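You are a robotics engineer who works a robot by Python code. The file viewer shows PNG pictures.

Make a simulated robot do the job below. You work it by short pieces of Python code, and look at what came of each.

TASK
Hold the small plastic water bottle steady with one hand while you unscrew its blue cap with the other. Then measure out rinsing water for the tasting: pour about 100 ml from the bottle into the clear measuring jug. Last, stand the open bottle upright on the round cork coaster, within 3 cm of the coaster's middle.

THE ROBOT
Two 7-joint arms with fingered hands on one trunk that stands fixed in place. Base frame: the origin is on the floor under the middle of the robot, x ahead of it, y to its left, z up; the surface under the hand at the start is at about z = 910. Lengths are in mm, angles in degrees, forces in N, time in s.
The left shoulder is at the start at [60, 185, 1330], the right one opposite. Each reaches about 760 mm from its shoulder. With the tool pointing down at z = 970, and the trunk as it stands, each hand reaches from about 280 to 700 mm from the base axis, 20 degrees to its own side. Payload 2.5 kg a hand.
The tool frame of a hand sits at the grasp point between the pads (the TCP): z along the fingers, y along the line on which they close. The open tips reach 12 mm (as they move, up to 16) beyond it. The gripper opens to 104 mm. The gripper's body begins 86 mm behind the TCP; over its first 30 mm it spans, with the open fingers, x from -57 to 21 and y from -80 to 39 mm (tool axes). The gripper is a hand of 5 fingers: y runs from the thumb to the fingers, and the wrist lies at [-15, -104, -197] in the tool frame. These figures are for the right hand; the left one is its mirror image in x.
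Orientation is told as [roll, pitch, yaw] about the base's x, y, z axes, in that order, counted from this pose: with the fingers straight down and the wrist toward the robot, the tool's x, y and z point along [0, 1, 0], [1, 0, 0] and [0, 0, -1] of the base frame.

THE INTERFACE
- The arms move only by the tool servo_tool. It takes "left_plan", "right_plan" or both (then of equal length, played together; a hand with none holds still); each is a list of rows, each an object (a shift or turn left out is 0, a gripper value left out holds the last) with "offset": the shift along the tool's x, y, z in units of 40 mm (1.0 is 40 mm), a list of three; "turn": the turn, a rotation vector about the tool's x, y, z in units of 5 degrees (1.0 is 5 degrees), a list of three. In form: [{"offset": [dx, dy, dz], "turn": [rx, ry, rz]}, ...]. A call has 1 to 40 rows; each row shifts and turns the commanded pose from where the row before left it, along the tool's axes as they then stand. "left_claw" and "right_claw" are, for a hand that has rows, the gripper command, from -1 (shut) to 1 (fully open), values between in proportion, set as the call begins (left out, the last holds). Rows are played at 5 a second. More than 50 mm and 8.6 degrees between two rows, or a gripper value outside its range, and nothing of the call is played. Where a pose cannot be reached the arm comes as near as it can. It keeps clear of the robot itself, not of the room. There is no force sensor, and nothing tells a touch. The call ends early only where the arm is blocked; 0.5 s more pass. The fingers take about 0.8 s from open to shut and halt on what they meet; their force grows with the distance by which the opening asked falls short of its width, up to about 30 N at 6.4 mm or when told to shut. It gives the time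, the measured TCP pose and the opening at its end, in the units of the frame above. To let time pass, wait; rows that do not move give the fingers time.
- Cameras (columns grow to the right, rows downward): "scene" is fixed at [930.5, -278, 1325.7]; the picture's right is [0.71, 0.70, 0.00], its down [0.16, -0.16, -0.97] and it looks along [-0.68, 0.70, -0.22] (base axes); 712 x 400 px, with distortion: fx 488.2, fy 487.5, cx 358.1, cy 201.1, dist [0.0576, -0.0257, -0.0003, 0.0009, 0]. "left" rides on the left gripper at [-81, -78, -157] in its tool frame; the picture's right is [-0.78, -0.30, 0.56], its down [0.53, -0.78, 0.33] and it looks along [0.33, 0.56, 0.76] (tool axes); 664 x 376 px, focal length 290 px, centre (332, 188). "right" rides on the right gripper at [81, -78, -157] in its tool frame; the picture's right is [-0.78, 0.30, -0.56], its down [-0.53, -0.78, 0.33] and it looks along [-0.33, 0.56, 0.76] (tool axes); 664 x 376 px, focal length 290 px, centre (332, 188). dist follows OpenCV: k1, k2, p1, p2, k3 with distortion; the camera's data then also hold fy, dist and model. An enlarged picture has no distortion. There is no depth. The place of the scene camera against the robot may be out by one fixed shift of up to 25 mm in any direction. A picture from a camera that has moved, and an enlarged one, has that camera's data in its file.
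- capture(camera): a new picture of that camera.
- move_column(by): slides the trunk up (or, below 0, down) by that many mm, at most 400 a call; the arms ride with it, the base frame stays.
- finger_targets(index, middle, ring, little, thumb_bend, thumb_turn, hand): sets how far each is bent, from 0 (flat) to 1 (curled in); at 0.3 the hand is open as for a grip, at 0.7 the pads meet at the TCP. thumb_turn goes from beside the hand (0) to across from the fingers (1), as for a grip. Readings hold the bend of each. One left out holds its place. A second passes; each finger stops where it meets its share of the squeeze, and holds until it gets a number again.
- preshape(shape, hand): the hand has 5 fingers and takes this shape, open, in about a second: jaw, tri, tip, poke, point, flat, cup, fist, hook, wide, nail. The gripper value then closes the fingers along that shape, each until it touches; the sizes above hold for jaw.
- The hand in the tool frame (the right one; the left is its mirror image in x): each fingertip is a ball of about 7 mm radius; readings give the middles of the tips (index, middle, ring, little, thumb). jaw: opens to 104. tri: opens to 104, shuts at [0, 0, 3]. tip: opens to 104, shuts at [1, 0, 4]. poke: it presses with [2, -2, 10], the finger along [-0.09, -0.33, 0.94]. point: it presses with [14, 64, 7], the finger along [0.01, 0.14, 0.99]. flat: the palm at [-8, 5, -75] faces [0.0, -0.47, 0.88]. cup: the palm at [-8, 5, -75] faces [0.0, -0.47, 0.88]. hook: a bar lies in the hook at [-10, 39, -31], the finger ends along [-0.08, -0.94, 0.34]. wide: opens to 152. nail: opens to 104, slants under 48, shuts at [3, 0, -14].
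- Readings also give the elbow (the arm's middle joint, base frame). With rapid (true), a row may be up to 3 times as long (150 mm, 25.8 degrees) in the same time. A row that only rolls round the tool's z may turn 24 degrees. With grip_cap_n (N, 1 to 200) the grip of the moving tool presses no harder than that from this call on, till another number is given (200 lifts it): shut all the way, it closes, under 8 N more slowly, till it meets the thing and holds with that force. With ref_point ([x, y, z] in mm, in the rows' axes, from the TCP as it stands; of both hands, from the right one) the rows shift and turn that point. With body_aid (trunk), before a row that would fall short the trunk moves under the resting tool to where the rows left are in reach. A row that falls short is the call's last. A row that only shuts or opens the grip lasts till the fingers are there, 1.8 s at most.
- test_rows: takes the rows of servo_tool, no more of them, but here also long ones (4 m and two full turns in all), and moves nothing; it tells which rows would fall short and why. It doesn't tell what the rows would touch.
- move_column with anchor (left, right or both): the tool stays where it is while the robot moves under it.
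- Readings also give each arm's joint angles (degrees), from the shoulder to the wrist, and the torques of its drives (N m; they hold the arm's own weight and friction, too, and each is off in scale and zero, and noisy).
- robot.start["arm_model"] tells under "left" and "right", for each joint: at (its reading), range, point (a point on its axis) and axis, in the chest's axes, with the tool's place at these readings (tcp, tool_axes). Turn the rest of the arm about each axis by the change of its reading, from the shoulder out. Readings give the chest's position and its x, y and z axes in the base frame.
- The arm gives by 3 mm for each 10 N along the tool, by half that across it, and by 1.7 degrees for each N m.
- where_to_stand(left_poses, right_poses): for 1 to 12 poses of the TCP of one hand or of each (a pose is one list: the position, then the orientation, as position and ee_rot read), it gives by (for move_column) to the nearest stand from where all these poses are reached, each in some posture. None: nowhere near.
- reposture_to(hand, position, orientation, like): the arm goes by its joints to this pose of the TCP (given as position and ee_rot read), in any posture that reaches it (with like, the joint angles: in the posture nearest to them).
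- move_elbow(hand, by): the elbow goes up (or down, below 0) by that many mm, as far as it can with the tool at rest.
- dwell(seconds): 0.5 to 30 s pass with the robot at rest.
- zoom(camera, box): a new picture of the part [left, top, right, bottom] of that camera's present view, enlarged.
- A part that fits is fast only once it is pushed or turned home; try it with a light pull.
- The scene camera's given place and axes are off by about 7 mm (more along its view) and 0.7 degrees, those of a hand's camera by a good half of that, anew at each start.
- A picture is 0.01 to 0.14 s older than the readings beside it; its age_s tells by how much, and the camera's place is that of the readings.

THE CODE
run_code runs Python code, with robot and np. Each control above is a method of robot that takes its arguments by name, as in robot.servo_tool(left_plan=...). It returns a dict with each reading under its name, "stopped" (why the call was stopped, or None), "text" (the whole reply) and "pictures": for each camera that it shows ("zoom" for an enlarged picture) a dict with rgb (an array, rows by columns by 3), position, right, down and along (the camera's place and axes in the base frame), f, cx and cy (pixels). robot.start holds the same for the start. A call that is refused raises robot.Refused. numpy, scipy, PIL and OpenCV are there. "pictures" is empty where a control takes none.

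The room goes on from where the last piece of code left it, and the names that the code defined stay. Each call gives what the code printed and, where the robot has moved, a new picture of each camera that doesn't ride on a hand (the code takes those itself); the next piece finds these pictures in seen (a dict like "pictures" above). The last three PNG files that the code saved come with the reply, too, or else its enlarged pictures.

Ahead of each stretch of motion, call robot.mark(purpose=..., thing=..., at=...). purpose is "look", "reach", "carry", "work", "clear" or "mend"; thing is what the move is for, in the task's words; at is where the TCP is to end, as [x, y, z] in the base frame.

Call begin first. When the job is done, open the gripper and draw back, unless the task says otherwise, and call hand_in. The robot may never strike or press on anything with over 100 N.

Request:
begin()

```text
The code runs in /workdir/runs/start0.
t: 0.0
left_position: [311.5, 423.5, 1342.0]
left_ee_rot: [0.0, 0.0, 0.0]
left_width: 103.6
left_shape: jaw
left_bend: [0.3, 0.3, 0.3, 0.3, 0.3, 0.97]
left_fingertips: [[-5.9, 57.4, 2.6], [10.7, 59.1, 3.9], [28.6, 59.5, -0.1], [43.2, 56.2, -19.3], [-0.3, -58.8, 2.1]]
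left_joint angles: [62.5, 108.6, -24.0, 103.3, 106.9, -88.7, 5.2]
left_joint torques: [2.55, 2.94, 3.36, -1.67, -0.05, 0.47, 0.02]
left_elbow: [0.5, 442.8, 1381.4]
right_position: [439.1, 52.1, 1288.9]
right_ee_rot: [0.0, 0.0, 0.0]
right_width: 103.6
right_shape: jaw
right_bend: [0.3, 0.3, 0.3, 0.3, 0.3, 0.97]
right_fingertips: [[6.0, 57.9, 3.4], [-10.9, 59.1, 4.1], [-28.0, 59.1, 0.2], [-42.4, 56.4, -18.9], [0.0, -58.9, 2.2]]
right_joint angles: [115.4, 11.3, -85.4, 95.3, -101.1, 93.3, -96.7]
right_joint torques: [8.56, 0.98, 4.42, -2.19, -0.73, -0.1, 0.02]
right_elbow: [302.3, -216.9, 1445.5]
trunk travel left (down, up): [-725.0, 215.0]
chest position: [0.3, -0.2, 1330.0]
chest axes: [[1.0, 0.0004, 0.0], [-0.0004, 1.0, 0.0], [0.0, 0.0, 1.0]]
at 0 s; pictures: scene
```

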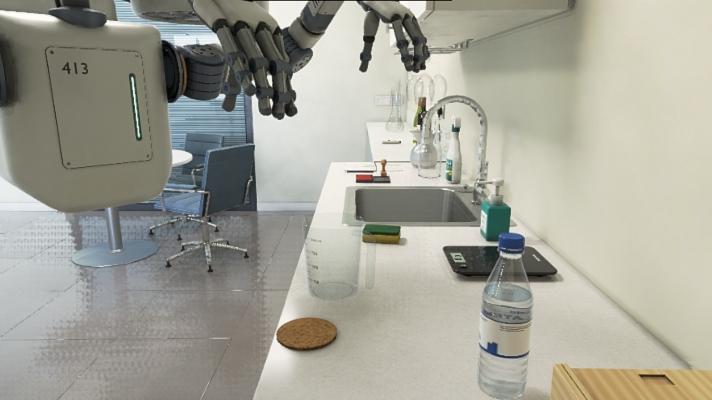

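```python
import json
from PIL import Image
print({k:v for k,v in robot.start.items() if k not in ('pictures','text')})
print({k:{a:b for a,b in v.items() if a!='rgb'} for k,v in robot.start['pictures'].items()})
for c in ['left','right']:
    r=robot.capture(camera=c)
    p=r['pictures'][c]
    print({a:b for a,b in p.items() if a!='rgb'})
    Image.fromarray(p['rgb']).resize((1328,752),Image.LANCZOS).save(c+'0.png')
r=robot.zoom(camera='scene',box=[250,180,642,400])
p=r['pictures']['zoom'];print({a:b for a,b in p.items() if a!='rgb'},p['rgb'].shape)
Image.fromarray(p['rgb']).save('z0.png')
```

```text
{'stopped': None, 't': 0.0, 'left_position': [311.5, 423.5, 1342.0], 'left_ee_rot': [0.0, 0.0, 0.0], 'left_width': 103.6, 'left_shape': 'jaw', 'left_bend': [0.3, 0.3, 0.3, 0.3, 0.3, 0.97], 'left_fingertips': [[-5.9, 57.4, 2.6], [10.7, 59.1, 3.9], [28.6, 59.5, -0.1], [43.2, 56.2, -19.3], [-0.3, -58.8, 2.1]], 'left_joint angles': [62.5, 108.6, -24.0, 103.3, 106.9, -88.7, 5.2], 'left_joint torques': [2.55, 2.94, 3.36, -1.67, -0.05, 0.47, 0.02], 'left_elbow': [0.5, 442.8, 1381.4], 'right_position': [439.1, 52.1, 1288.9], 'right_ee_rot': [0.0, 0.0, 0.0], 'right_width': 103.6, 'right_shape': 'jaw', 'right_bend': [0.3, 0.3, 0.3, 0.3, 0.3, 0.97], 'right_fingertips': [[6.0, 57.9, 3.4], [-10.9, 59.1, 4.1], [-28.0, 59.1, 0.2], [-42.4, 56.4, -18.9], [0.0, -58.9, 2.2]], 'right_joint angles': [115.4, 11.3, -85.4, 95.3, -101.1, 93.3, -96.7], 'right_joint torques': [8.56, 0.98, 4.42, -2.19, -0.73, -0.1, 0.02], 'right_elbow': [302.3, -216.9, 1445.5], 'trunk travel left (down, up)': [-725.0, 215.0], 'chest position': [0.3, -0.2, 1330.0], 'chest axes': [[1.0, 0.0004, 0.0], [-0.0004, 1.0, 0.0], [0.0, 0.0, 1.0]], 'arm_model': {'left': {'at': [62.5, 108.62, -24.03, 103.28, 106.91, -88.71, 5.2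], 'range': [[-66.0, 170.0], [-23.0, 147.0], [-147.0, 147.0], [2.0, 144.0], [-164.0, 164.0], [-115.0, 115.0], [-172.0, 172.0]], 'point': [[60.0, 126.2, 0.0], [60.0, 185.0, 0.0], [37.1, 261.8, 11.9], [-1.2, 443.5, 52.5], [64.1, 454.9, 106.6], [207.0, 438.8, 209.3], [240.1, 438.8, 165.4]], 'axis': [[0.0, -1.0, 0.0], [0.4617, 0.0, 0.887], [0.2833, -0.9476, -0.1475], [0.5797, 0.2917, -0.7608], [-0.8087, 0.0911, -0.5812], [-0.0728, -0.9958, -0.0549], [-0.6018, 0.0, 0.7986]], 'slides': [False, False, False, False, False, False, False], 'tcp': [311.5, 423.8, 12.1], 'tool_axes': [[0.0004, 1.0, 0.0003], [1.0, -0.0004, 0.0], [0.0, 0.0003, -1.0]]}, 'right': {'at': [115.41, 11.25, -85.38, 95.29, -101.14, 93.29, -96.73], 'range': [[-66.0, 170.0], [-23.0, 147.0], [-147.0, 147.0], [2.0, 144.0], [-164.0, 164.0], [-115.0, 115.0], [-172.0, 172.0]], 'point': [[60.0, -126.2, 0.0], [60.0, -185.0, 0.0], [131.8, -200.8, 34.1], [302.0, -218.1, 116.7], [324.8, -137.7, 135.1], [335.2, 37.6, 155.8], [368.3, 37.6, 111.9]], 'axis': [[0.0, -1.0, 0.0], [0.4291, 0.0, -0.9033], [0.8859, -0.1951, 0.4208], [-0.4419, -0.079, 0.8936], [0.0588, 0.9914, 0.1168], [-0.7929, 0.1175, -0.598], [0.6022, 0.0004, -0.7984]], 'slides': [False, False, False, False, False, False, False], 'tcp': [439.7, 52.7, -41.4], 'tool_axes': [[0.0, 1.0, 0.0006], [1.0, 0.0, 0.0004], [0.0004, 0.0006, -1.0]]}}}
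{'scene': {'position': array([ 930.5, -278. , 1325.7]), 'right': array([0.7144, 0.6998, 0.    ]), 'down': array([ 0.1571, -0.1604, -0.9745]), 'along': array([-0.6819,  0.6962, -0.2245]), 'f': 488.2, 'cx': 358.1, 'cy': 201.1, 'fy': 487.5, 'dist': array([ 0.0576, -0.0257, -0.0003,  0.0009,  0.    ]), 'model': 'radial', 'age_s': 0.076}, 'right': {'position': array([ 362.4,  133.9, 1446.2]), 'right': array([ 0.2955, -0.776 ,  0.5572]), 'down': array([-0.7765, -0.5349, -0.3332]), 'along': array([ 0.5566, -0.3342, -0.7606]), 'f': 289.6, 'cx': 332.0, 'cy': 188.0, 'age_s': 0.049}, 'left': {'position': array([ 234.1,  343.3, 1498.1]), 'right': array([-0.2955, -0.7748, -0.5588]), 'down': array([-0.7772,  0.5351, -0.331 ]), 'along': array([ 0.5555,  0.3365, -0.7604]), 'f': 289.6, 'cx': 332.0, 'cy': 188.0, 'age_s': 0.028}}
{'position': array([ 234.1,  343.3, 1498.1]), 'right': array([-0.2955, -0.7748, -0.5588]), 'down': array([-0.7772,  0.5351, -0.331 ]), 'along': array([ 0.5555,  0.3365, -0.7604]), 'f': 289.6, 'cx': 332.0, 'cy': 188.0, 'age_s': 0.028}
{'position': array([ 362.4,  133.9, 1446.2]), 'right': array([ 0.2955, -0.776 ,  0.5572]), 'down': array([-0.7765, -0.5349, -0.3332]), 'along': array([ 0.5566, -0.3342, -0.7606]), 'f': 289.6, 'cx': 332.0, 'cy': 188.0, 'age_s': 0.049}
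{'position': array([ 930.5, -278. , 1325.7]), 'right': array([0.7144, 0.6998, 0.    ]), 'down': array([ 0.1571, -0.1604, -0.9745]), 'along': array([-0.6819,  0.6962, -0.2245]), 'f': 889.6, 'cx': 200.0, 'cy': 38.2, 'age_s': 0.076} (398, 712, 3)
at 0 s; pictures: left0.png, right0.png, z0.png
```

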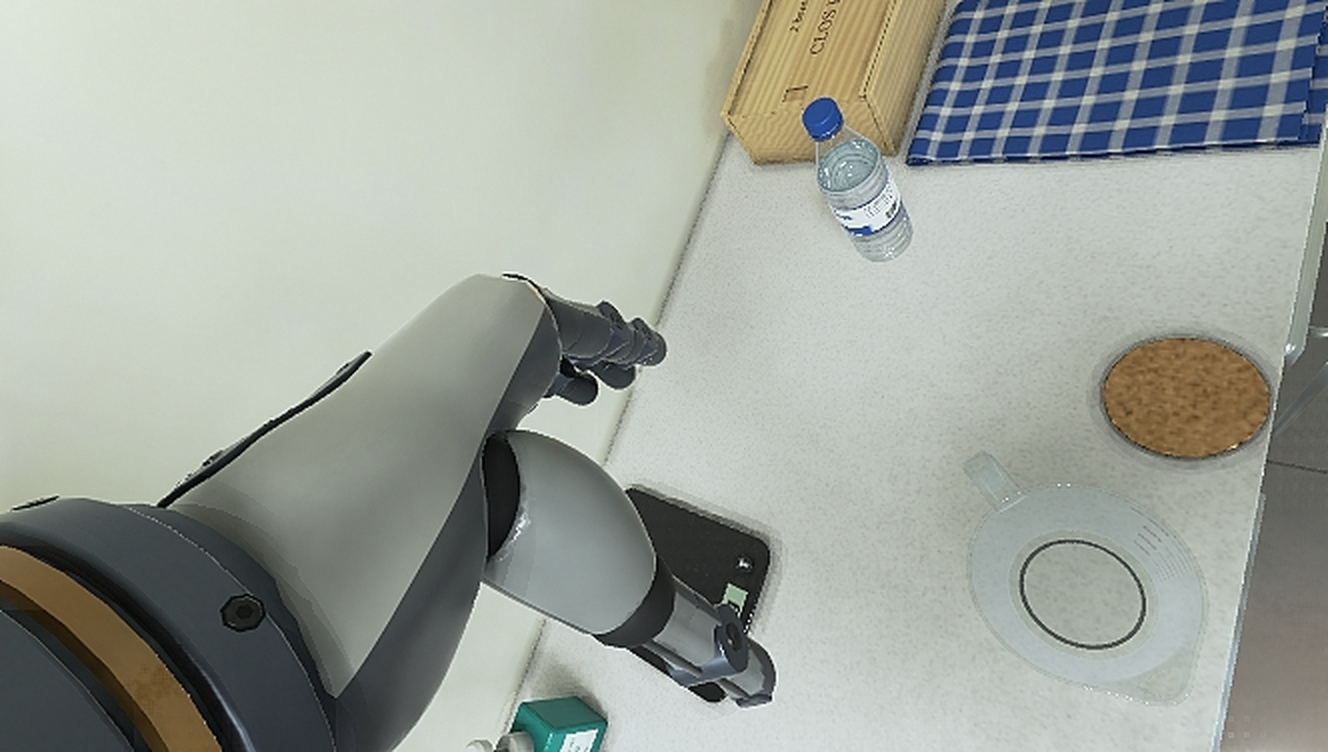

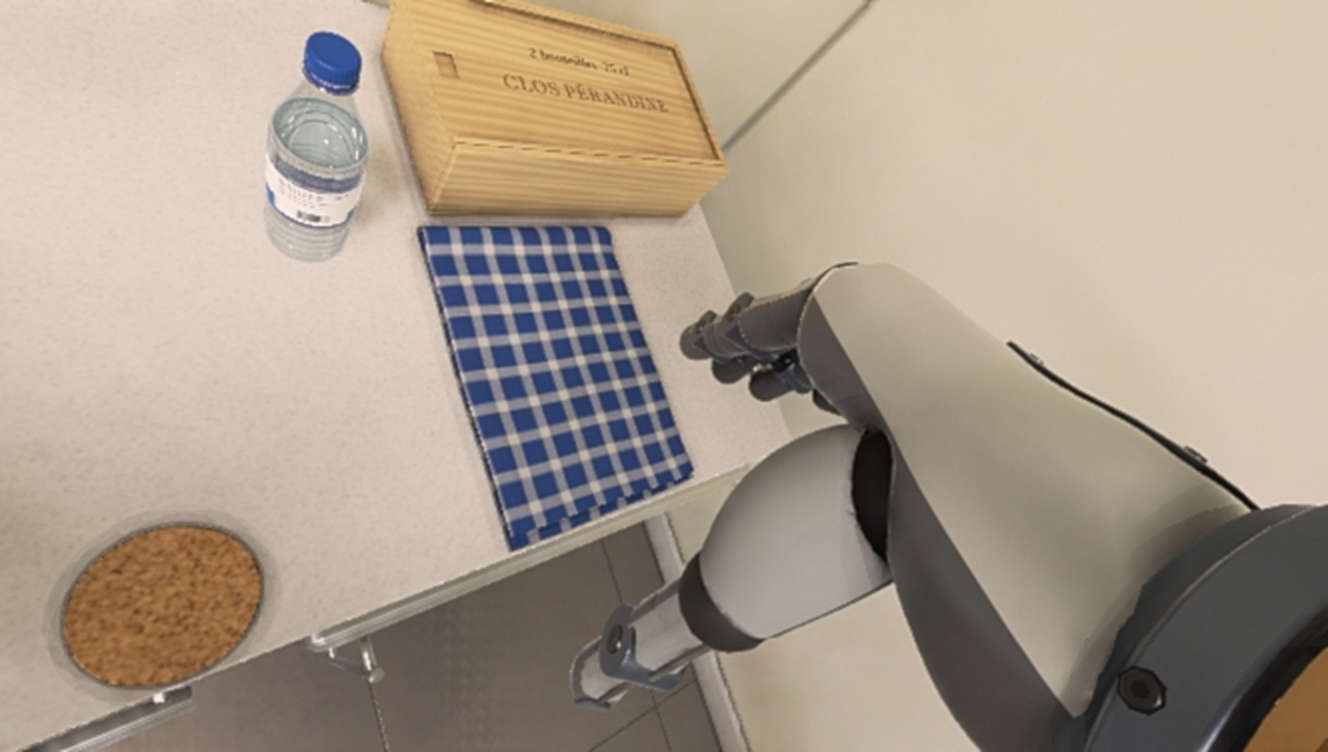

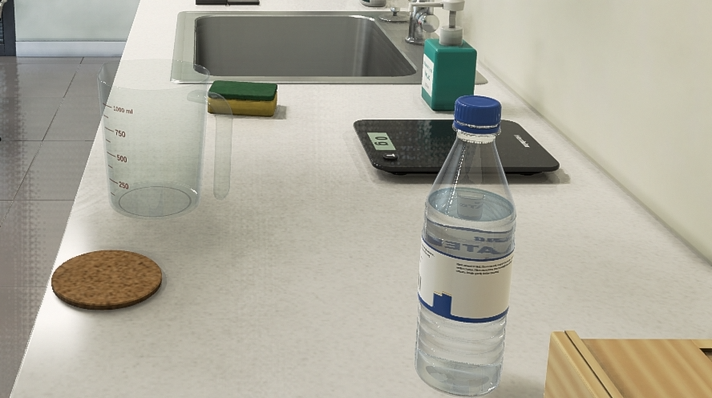

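```python
import cv2
from scipy.spatial.transform import Rotation as Rot
def ray(p,u,v):
    fy=p.get('fy',p['f'])
    if 'dist' in p and p.get('dist') is not None:
        K=np.array([[p['f'],0,p['cx']],[0,fy,p['cy']],[0,0,1.]])
        x,y=cv2.undistortPoints(np.array([[[u,v]]],float),K,np.array(p['dist'],float))[0,0]
    else:
        x,y=(u-p['cx'])/p['f'],(v-p['cy'])/fy
    d=np.array(p['along'])+x*np.array(p['right'])+y*np.array(p['down'])
    return np.array(p['position'],float),d/np.linalg.norm(d)
def onz(p,u,v,z):
    o,d=ray(p,u,v);return o+d*(z-o[2])/d[2]
def proj(p,X):
    X=np.atleast_2d(np.array(X,float))-np.array(p['position'])
    z=X@np.array(p['along']);x=X@np.array(p['right'])/z;y=X@np.array(p['down'])/z
    if p.get('dist') is not None:
        k1,k2,p1,p2,k3=p['dist'];r2=x*x+y*y;s=1+k1*r2+k2*r2**2+k3*r2**3
        x,y=x*s+2*p1*x*y+p2*(r2+2*x*x),y*s+p1*(r2+2*y*y)+2*p2*x*y
    return np.stack([x*p['f']+p['cx'],y*p.get('fy',p['f'])+p['cy']],1)
def tri(rays):
    A=np.zeros((3,3));b=np.zeros(3)
    for o,d in rays:
        M=np.eye(3)-np.outer(d,d);A+=M;b+=M@o
    X=np.linalg.solve(A,b)
    return X,[round(float(np.linalg.norm((np.eye(3)-np.outer(d,d))@(X-o))),1) for o,d in rays]
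np.set_printoptions(precision=1,suppress=True)
def zm(cam,box,name,scale=1):
    r=robot.zoom(camera=cam,box=box);p=r['pictures']['zoom']
    im=Image.fromarray(p['rgb'])
    if scale!=1: im=im.resize((im.width*scale,im.height*scale),Image.LANCZOS)
    im.save(name+'.png');print(name,p['rgb'].shape,p['f'],p['cx'],p['cy'])
    return p
S0=robot.start['pictures']['scene'];L0=robot.start['pictures']['left'];R0=robot.start['pictures']['right']
zb=zm('scene',[420,225,600,400],'zb',2)
zj=zm('scene',[265,205,415,355],'zj',2)
zr=zm('right',[100,5,230,135],'zr',2)
```

```text
zb (398, 712, 3) 1117.9 12.6 -54.3
zj (398, 712, 3) 1299.2 404.0 -10.6
zr (376, 664, 3) 837.7 815.0 529.3
at 0 s; pictures: zb.png, zj.png, zr.png
```

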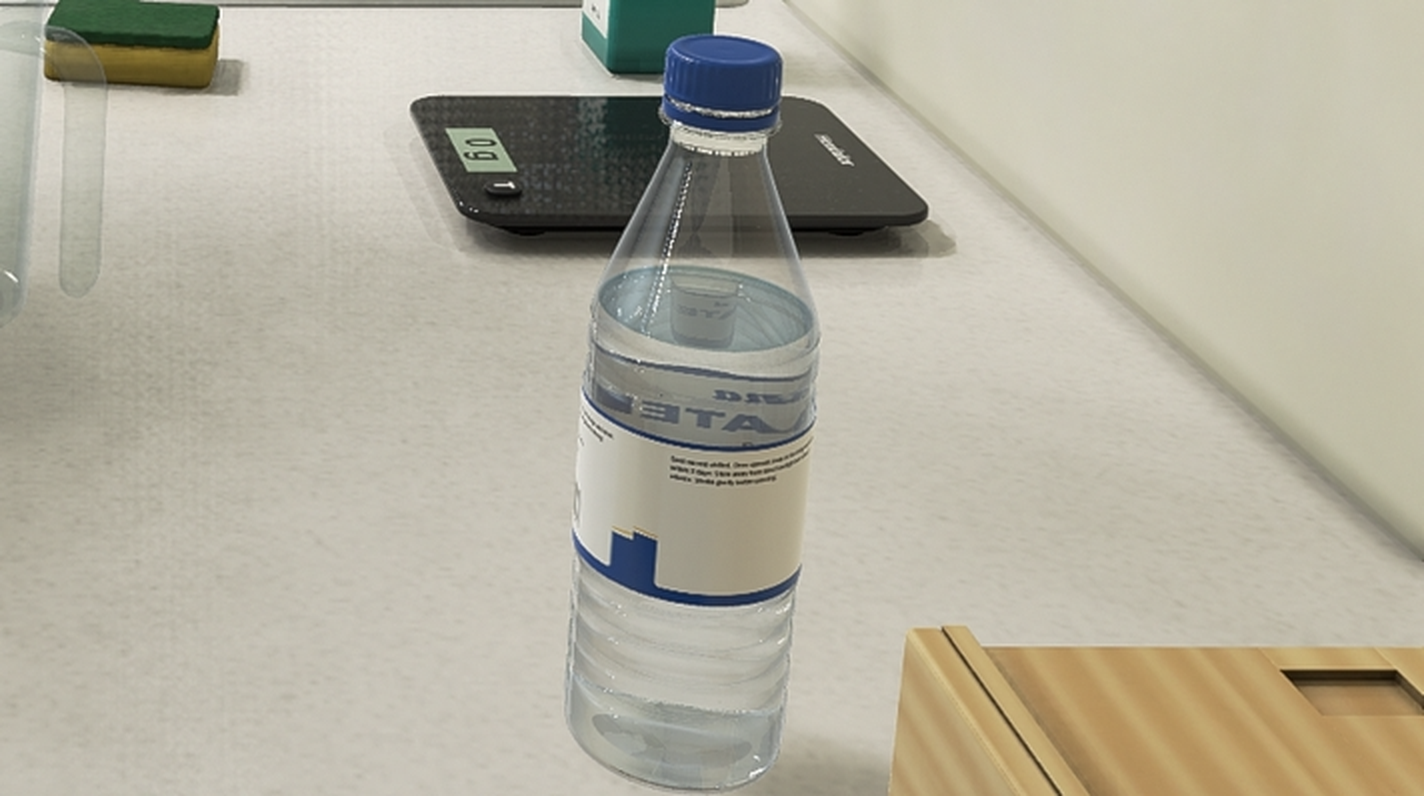

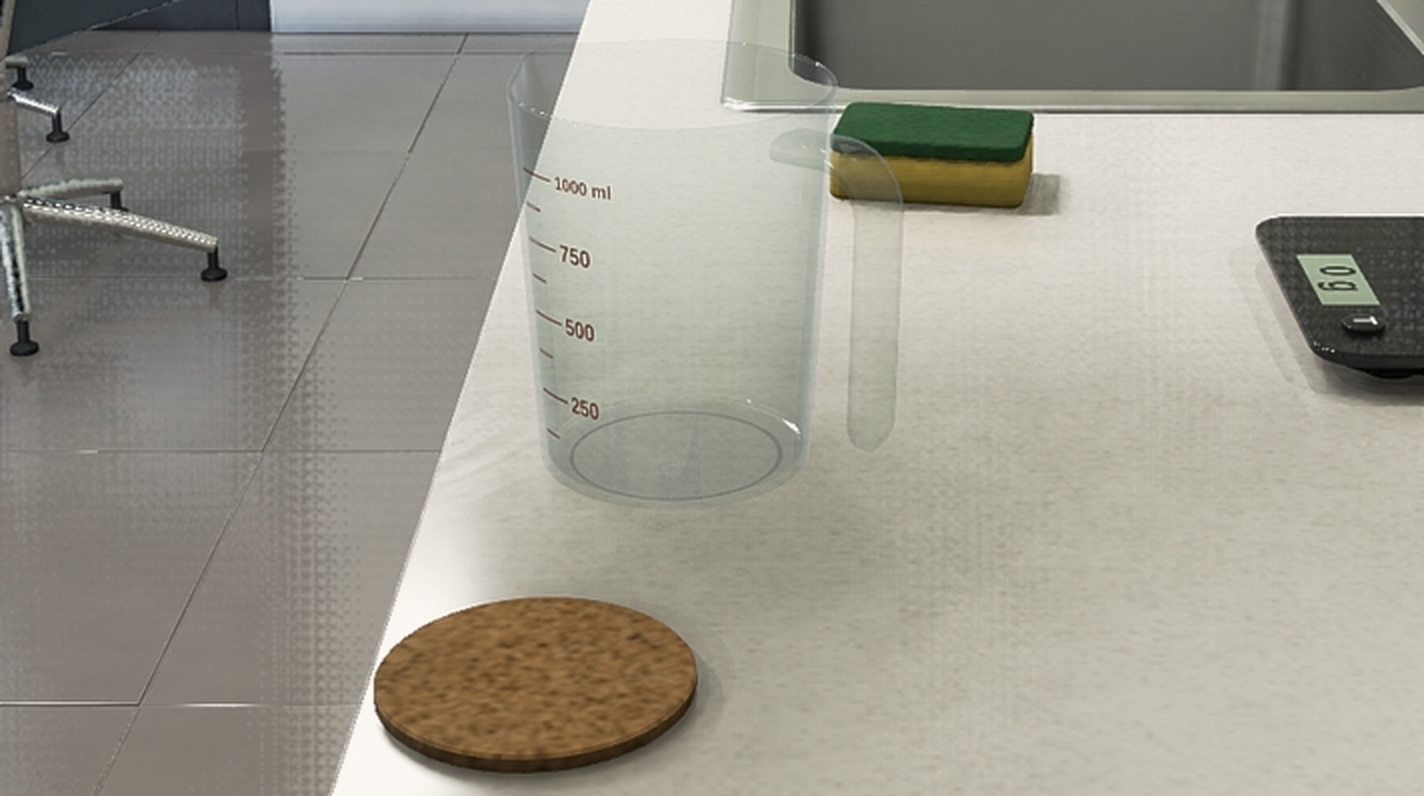

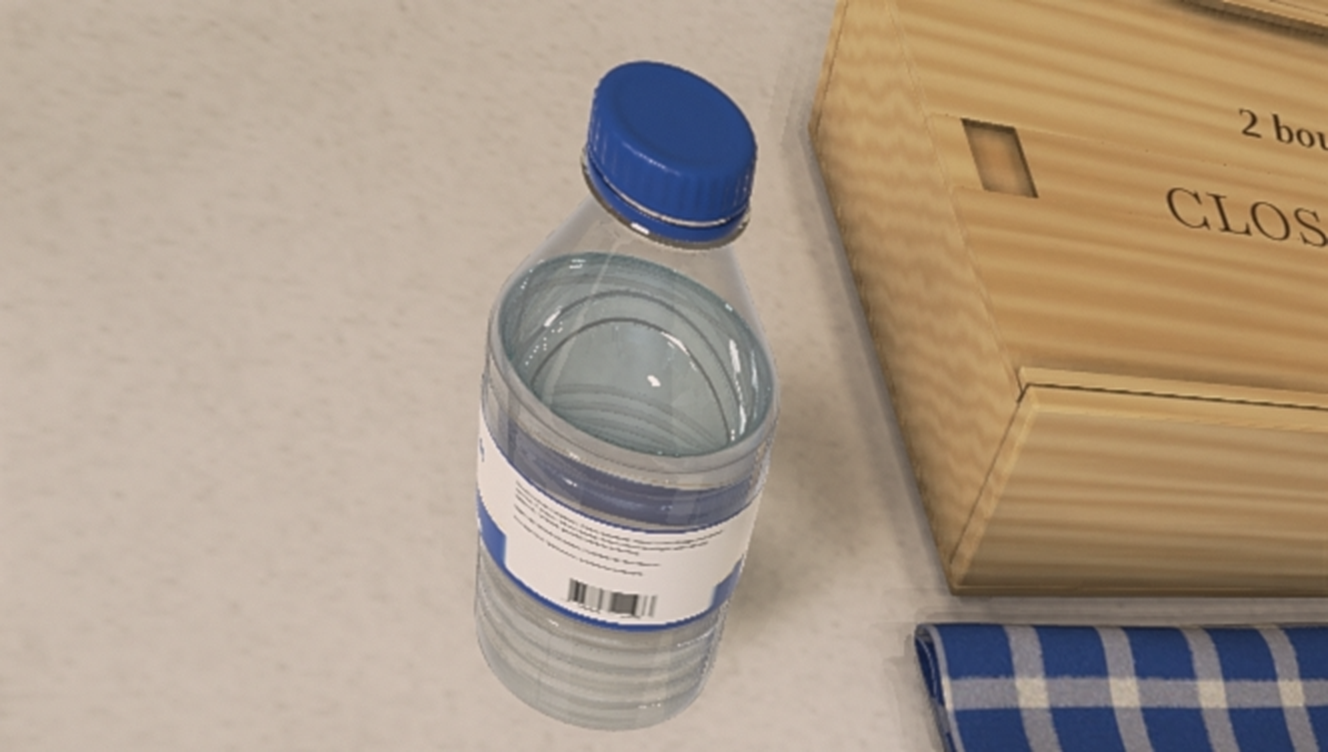

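```python
zl=zm('left',[385,40,475,140],'zl',2)
zl2=zm('left',[470,160,664,360],'zl2',2)
zr2=zm('right',[10,245,150,360],'zr2',2)
print('cap top',tri([ray(zb,724/2,50/2),ray(zr,676/2,121/2),ray(L0,821/2,113/2)]))
print('coaster',tri([ray(zj,536/2,678/2),ray(R0,163/2,605/2),ray(L0,1186/2,397/2)]))
print('jug ring',tri([ray(zj,676/2,455/2),ray(L0,1082/2,594/2)]))
for n,p,uv in [('edge',S0,(253,400)),('edge',S0,(331,163)),('wall',S0,(690,368)),('wall',S0,(530,235)),('scale',S0,(443,250)),('scale',S0,(455,277)),('scale',S0,(557,275)),('scale',S0,(535,250)),('sponge',S0,(381,240)),('soap',S0,(495,238)),('towel',R0,(418/2,228/2)),('towel',R0,(510/2,550/2)),('towel',R0,(692/2,472/2)),('towel',R0,(610/2,228/2)),('box',R0,(432/2,214/2)),('box',R0,(683/2,215/2)),('box',R0,(383/2,52/2))]:
    print(n,onz(p,*uv,910))
```

```text
zl (376, 664, 3) 1089.0 -36.5 556.5
zl2 (376, 664, 3) 544.5 39.8 52.6
zr2 (376, 664, 3) 947.0 1085.5 -186.4
cap top (array([ 646.8,  283.5, 1133.7]), [9.8, 8.1, 11.4])
coaster (array([355.3, 186.8, 931.2]), [3.3, 7.6, 6.4])
jug ring (array([257.3, 335.5, 932.9]), [2.1, 2.1])
edge [412.1  46.3 910. ]
edge [-1125.4  1598.8   910. ]
wall [812.7 558.  910. ]
wall [ 330.1 1046.3  910. ]
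scale [230.5 756.7 910. ]
scale [359.2 617.9 910. ]
scale [515.2 791.9 910. ]
scale [400.9 926.6 910. ]
sponge [ 55.9 707.1 910. ]
soap [273.6 949.  910. ]
towel [732.5 211.5 910. ]
towel [492.5 -19.5 910. ]
towel [ 662.9 -179.   910. ]
towel [898.6  41.6 910. ]
box [757.  209.9 910. ]
box [1007.9  -40.2  910. ]
box [900.5 350.7 910. ]
at 0 s; pictures: zl.png, zl2.png, zr2.png
```

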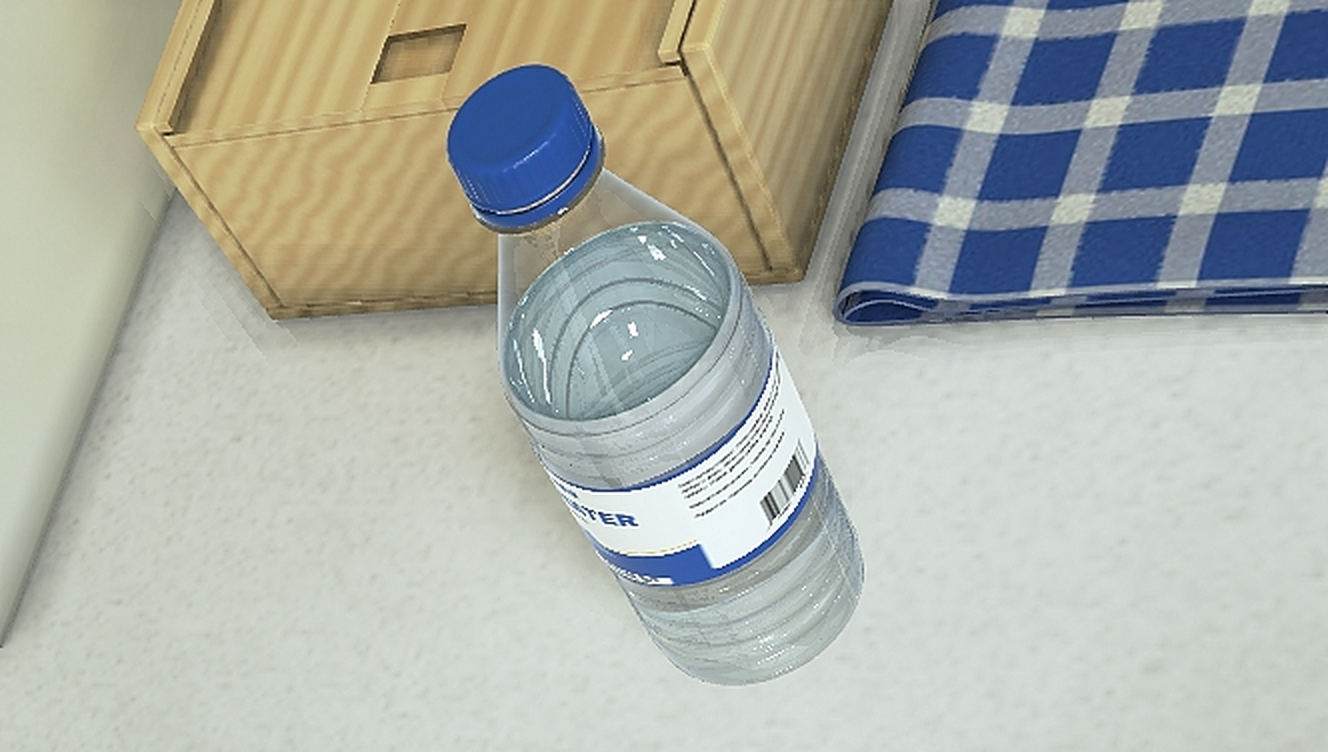

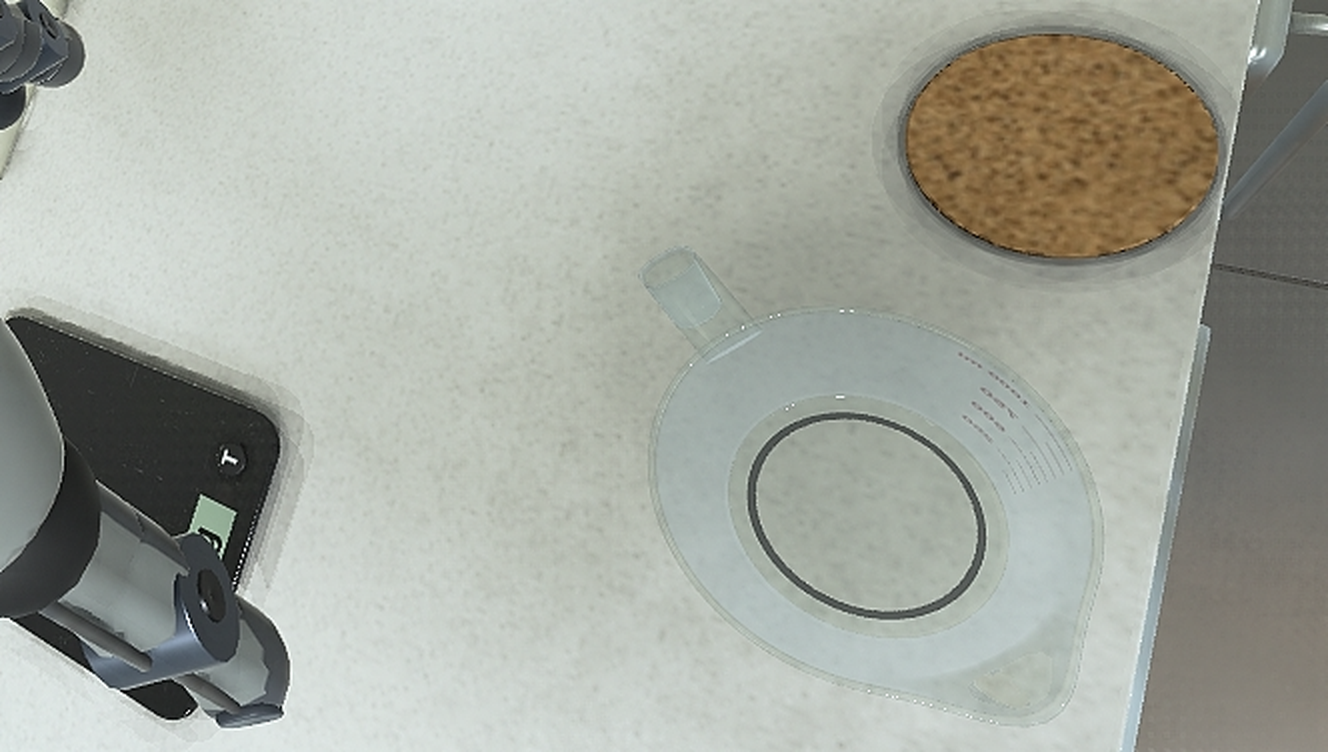

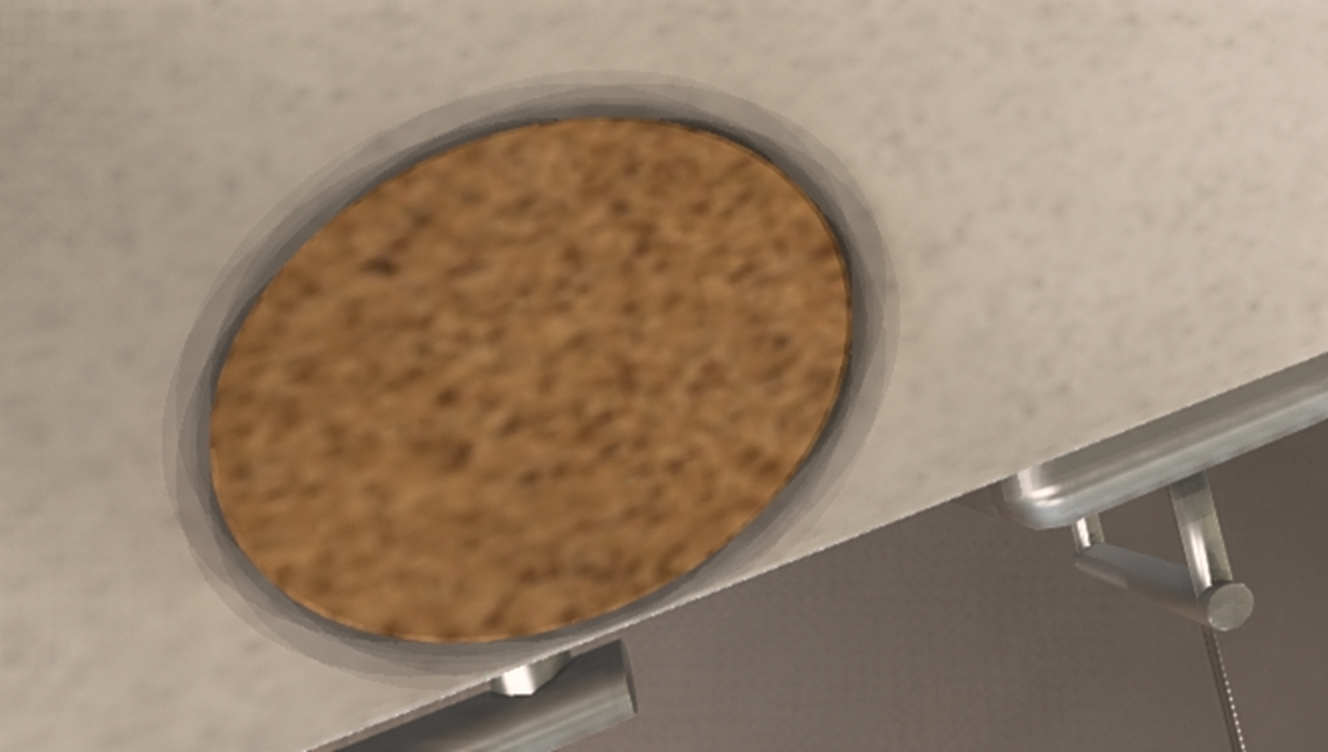

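```python
from PIL import ImageDraw
R00=np.array([[0,1,0],[1,0,0],[0,0,-1.]]).T
def Rof(rpy): return Rot.from_euler('xyz',rpy,degrees=True).as_matrix()@R00
def rpy_of(R): return Rot.from_matrix(R@R00.T).as_euler('xyz',degrees=True)
def tips(st,h):
    return np.array(st[h+'_position'])+np.array(st[h+'_fingertips'])@Rof(st[h+'_ee_rot']).T
def over(p,pts,name,scale=2,col='red',lines=None):
    im=Image.fromarray(p['rgb']).resize((p['rgb'].shape[1]*scale,p['rgb'].shape[0]*scale),Image.LANCZOS);d=ImageDraw.Draw(im)
    if pts is not None and len(pts):
        for u,v in proj(p,pts)*scale: d.ellipse([u-2,v-2,u+2,v+2],fill=col)
    for L in (lines or []):
        d.line([tuple(x) for x in proj(p,L)*scale],fill=col,width=1)
    im.save(name+'.png')
zf=zm('scene',[190,0,440,130],'zf',2)
over(zf,np.vstack([tips(robot.start,'left'),tips(robot.start,'right')]),'zf')
print(proj(zf,np.vstack([tips(robot.start,'left'),tips(robot.start,'right')]))*2)
print('cap LR',tri([ray(zr,676/2,121/2),ray(zl,510/2,113/2)]))
print('coaster LR',tri([ray(zr2,531/2,380/2),ray(zl2,1063/2,146/2)]))
print('box corner LR',tri([ray(zr,953/2,592/2),ray(zl,803/2,280/2)]))
print('box top corner LR',tri([ray(zr,1027/2,390/2),ray(zl,706/2,45/2)]))
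print('towel corner LR',tri([ray(zr,918/2,630/2),ray(zl,836/2,305/2)]))
```

```text
zf (398, 712, 3) 1397.8 478.1 570.1
[[1233.   450.6]
 [1270.7  455.5]
 [1307.1  443. ]
 [1328.5  381.9]
 [ 975.3  453.1]
 [ 569.6  710.2]
 [ 502.2  719.1]
 [ 425.7  702.9]
 [ 345.5  598.6]
 [ 217.8  678.4]]
cap LR (array([ 665.2,  284.3, 1111.8]), [4.4, 4.4])
coaster LR (array([357.7, 182.9, 897.6]), [1.8, 1.8])
box corner LR (array([772.8, 213.9, 876.2]), [5.6, 5.6])
box top corner LR (array([ 762. ,  216.9, 1000.7]), [7.0, 7.0])
towel corner LR (array([744.4, 213.8, 886.7]), [3.6, 3.6])
at 0 s; pictures: zf.png
```

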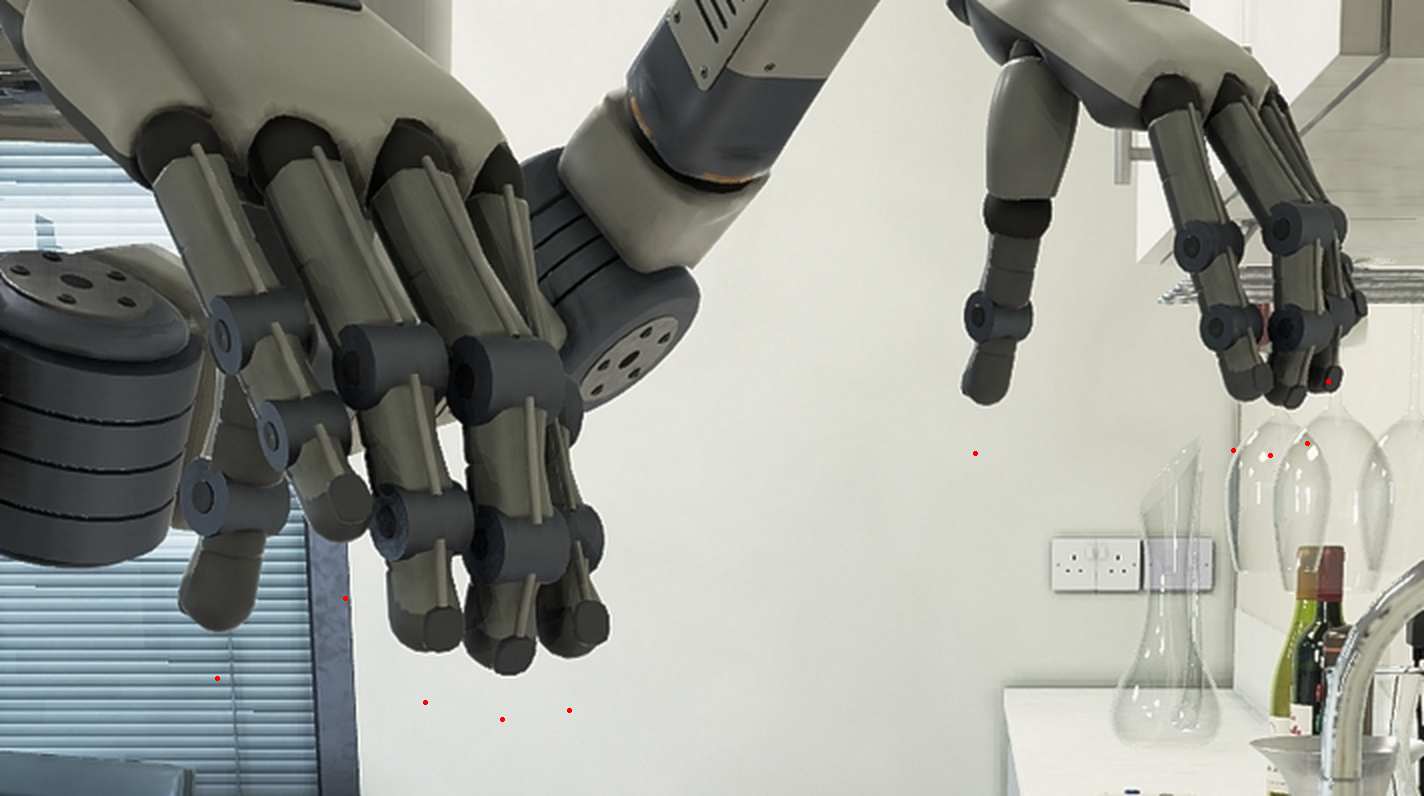

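```python
from scipy.optimize import least_squares
def corr(p,c):
    # c: shift (3, camera axes) and rotvec (3, degrees, camera axes)
    A=np.array([p['right'],p['down'],p['along']],float).T
    U,_,Vt=np.linalg.svd(A);A=U@Vt
    B=A@Rot.from_rotvec(np.radians(c[3:])).as_matrix()
    q=dict(p);q['position']=np.array(p['position'])+A@c[:3];q['right'],q['down'],q['along']=B.T
    return q
def ell(p,mask):
    m=cv2.morphologyEx(mask.astype(np.uint8),cv2.MORPH_CLOSE,np.ones((5,5),np.uint8))
    cs,_=cv2.findContours(m,cv2.RETR_EXTERNAL,cv2.CHAIN_APPROX_NONE);c=max(cs,key=cv2.contourArea)
    return c[:,0,:].astype(float)+0.5
def cork(p):
    a=p['rgb'].astype(int);return (a[...,0]-a[...,2]>45)&(a[...,0]<215)
for p in (zr2,zl2):
    c=ell(p,cork(p));P=np.array([onz(p,u,v,916) for u,v in c[::4]])
    f=least_squares(lambda x:np.hypot(*(P[:,:2]-x[:2]).T)-x[2],[*P[:,:2].mean(0),50]);print(f.x,np.abs(f.fun).max())
tl,tr=tips(robot.start,'left'),tips(robot.start,'right')
known=[('s',zf,tr[0],(572,625)),('s',zf,tr[1],(500,640)),('s',zf,tr[2],(425,620)),('s',zf,tr[3],(335,510)),('s',zf,tr[4],(217,596)),('s',zf,tl[4],(986,381)),('s',zf,tl[0],(1246,380)),('s',zf,tl[1],(1287,386)),('s',zf,tl[2],(1322,372))]
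obs={'cap':[('s',zb,(724,50)),('r',zr,(676,121)),('l',zl,(510,113))],
'coaster':[('s',zj,(536,676)),('r',zr2,(531,380)),('l',zl2,(1063,146))],
'ring':[('s',zj,(676,455)),('l',zl2,(867,515))],
'boxb':[('r',zr,(953,592)),('l',zl,(803,280))],
'boxt':[('r',zr,(1027,388)),('l',zl,(706,45)),('s',zb,(908,632))],
'towel':[('r',zr,(918,630)),('l',zl,(836,305))],
'tare':[('s',zj,(1363,322)),('l',zl2,(231,460))],
'water':[('s',zb,(706,308)),('r',zr,(636,354)),('l',zl,(616,320))],
}
names=list(obs)
X0=[tri([ray(p,u/2,v/2) for _,p,(u,v) in obs[n]])[0] for n in names]
def unpack(x): return {'s':x[0:6],'l':x[6:12],'r':x[12:18]},dict(zip(names,x[18:].reshape(-1,3)))
def res(x):
    C,P=unpack(x);r=[]
    r+=list(C['s'][:3]/14)+list(C['s'][3:]/0.6)
    for k in 'lr': r+=list(C[k][:3]/3)+list(C[k][3:]/0.4)
    for k,p,X,uv in known: r+=list((proj(corr(p,C[k]),X)[0]-np.array(uv)/2)/p['f']/0.002)
    for n in names:
        for k,p,uv in obs[n]: r+=list((proj(corr(p,C[k]),P[n])[0]-np.array(uv)/2)/p['f']/0.002)
    r+=[(P['coaster'][2]-P['boxb'][2]-6)/2,(P['ring'][2]-P['boxb'][2]-2)/2,(P['boxb'][2]-910)/5]
    r+=list((P['cap'][:2]-P['water'][:2])/1.)+list((P['boxb'][:2]-P['boxt'][:2])/1.5)
    return np.array(r)
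f=least_squares(res,np.r_[np.zeros(18),np.ravel(X0)])
C,P=unpack(f.x);np.set_printoptions(precision=2);print(C);print(P);print(f.cost,f.fun)
```

```text
[362.8 180.   49.7] 0.31814083936499316
[355.4 189.   48.4] 0.8693635004867133
{'s': array([ 3.1 ,  6.51,  5.84, -0.87, -0.41, -0.1 ]), 'l': array([-0.58, -1.41, -2.45,  0.52, -0.03,  0.09]), 'r': array([-2.55,  0.31,  1.5 , -0.26, -0.33, -0.14])}
{'cap': array([ 651.08,  280.65, 1126.36]), 'coaster': array([355.47, 184.02, 917.08]), 'ring': array([260.46, 330.99, 913.04]), 'boxb': array([744.93, 213.77, 911.11]), 'boxt': array([ 744.16,  215.5 , 1019.04]), 'towel': array([721.3 , 213.11, 916.9 ]), 'tare': array([395.96, 582.17, 933.85]), 'water': array([ 651.07,  281.15, 1049.86])}
17.480056476732265 [ 0.22  0.46  0.42 -1.45 -0.68 -0.16 -0.19 -0.47 -0.82  1.31 -0.08  0.24
 -0.85  0.1   0.5  -0.65 -0.84 -0.34 -0.55  0.42  0.04 -0.82 -0.48 -0.38
  0.97  0.15 -0.12  0.67  0.22  0.54  0.19 -0.15 -0.31 -0.29  0.05  0.01
 -0.48  1.08 -0.44 -0.77  0.31 -0.33 -0.73 -0.45  0.34 -0.25 -0.23  0.56
  0.12 -0.04  0.05  0.   -1.13 -0.04 -0.04 -0.3   0.57  2.79 -1.34 -0.55
  1.3  -0.98  0.29 -0.92  0.9   0.69  0.31 -0.15  0.18  0.07 -0.75  0.6
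  0.03 -0.38  0.15 -0.38 -0.01 -0.03  0.22  0.01 -0.5   0.51 -1.16]
at 0 s; pictures: none, as the robot has not moved
```

```python
zbc,zjc,zrc,zlc,zl2c=corr(zb,C['s']),corr(zj,C['s']),corr(zr,C['r']),corr(zl,C['l']),corr(zl2,C['l'])
def circ(c,r,z,n=48):
    a=np.linspace(0,2*np.pi,n+1);return np.c_[c[0]+r*np.cos(a),c[1]+r*np.sin(a),np.full(n+1,z)]
B=np.array([651,281.])
def sil(p,u,v,c):
    o,d=ray(p,u,v);t=((c-o[:2])@d[:2])/(d[:2]@d[:2]);X=o+t*d;return np.hypot(*(X[:2]-c)),X[2]
for L,Rr in [((665,60),(783,66)),((663,95),(781,101)),((672,135),(766,141)),((666,158),(768,164)),((630,232),(794,240)),((595,298),(818,312)),((589,325),(821,338)),((582,400),(816,415)),((572,530),(802,545)),((565,710),(785,735))]:
    print(np.array(sil(zbc,L[0]/2,L[1]/2,B)),np.array(sil(zbc,Rr[0]/2,Rr[1]/2,B)))
J=P['ring'][:2]
print('jug')
for uv in [(507,90),(838,85),(545,460),(810,460)]: print(np.array(sil(zjc,uv[0]/2,uv[1]/2,J)))
over(zbc,None,'a',lines=[circ(B,15.5,1126),circ(B,15.5,1113),circ(B,30,1050),circ(B,32,911),circ(B,32.5,1025),circ(B,32.5,975)])
over(zjc,None,'b',lines=[circ(J,55,1070),circ(J,48,911),circ(P['coaster'],49,917)])
over(zl2c,None,'c',lines=[circ(J,55,1070),circ(J,48,911),circ(P['coaster'],49,917)])
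```

```text
[  15.04 1123.34] [  16.09 1124.81]
[  14.91 1113.08] [  16.34 1114.72]
[  11.71 1101.55] [  13.32 1102.66]
[  12.88 1094.59] [  14.35 1096.03]
[  21.22 1071.41] [  22.86 1074.74]
[  29.64 1050.26] [  30.82 1054.5 ]
[  30.82 1041.73] [  32.23 1046.9 ]
[  31.41 1018.01] [  32.78 1023.46]
[ 31.85 975.96] [ 32.25 982.6 ]
[ 30.49 915.81] [ 32.4  920.77]
jug
[  59.02 1056.98]
[  59.89 1056.99]
[ 48.94 913.34]
[ 49.83 910.96]
at 0 s; pictures: a.png, b.png, c.png
```

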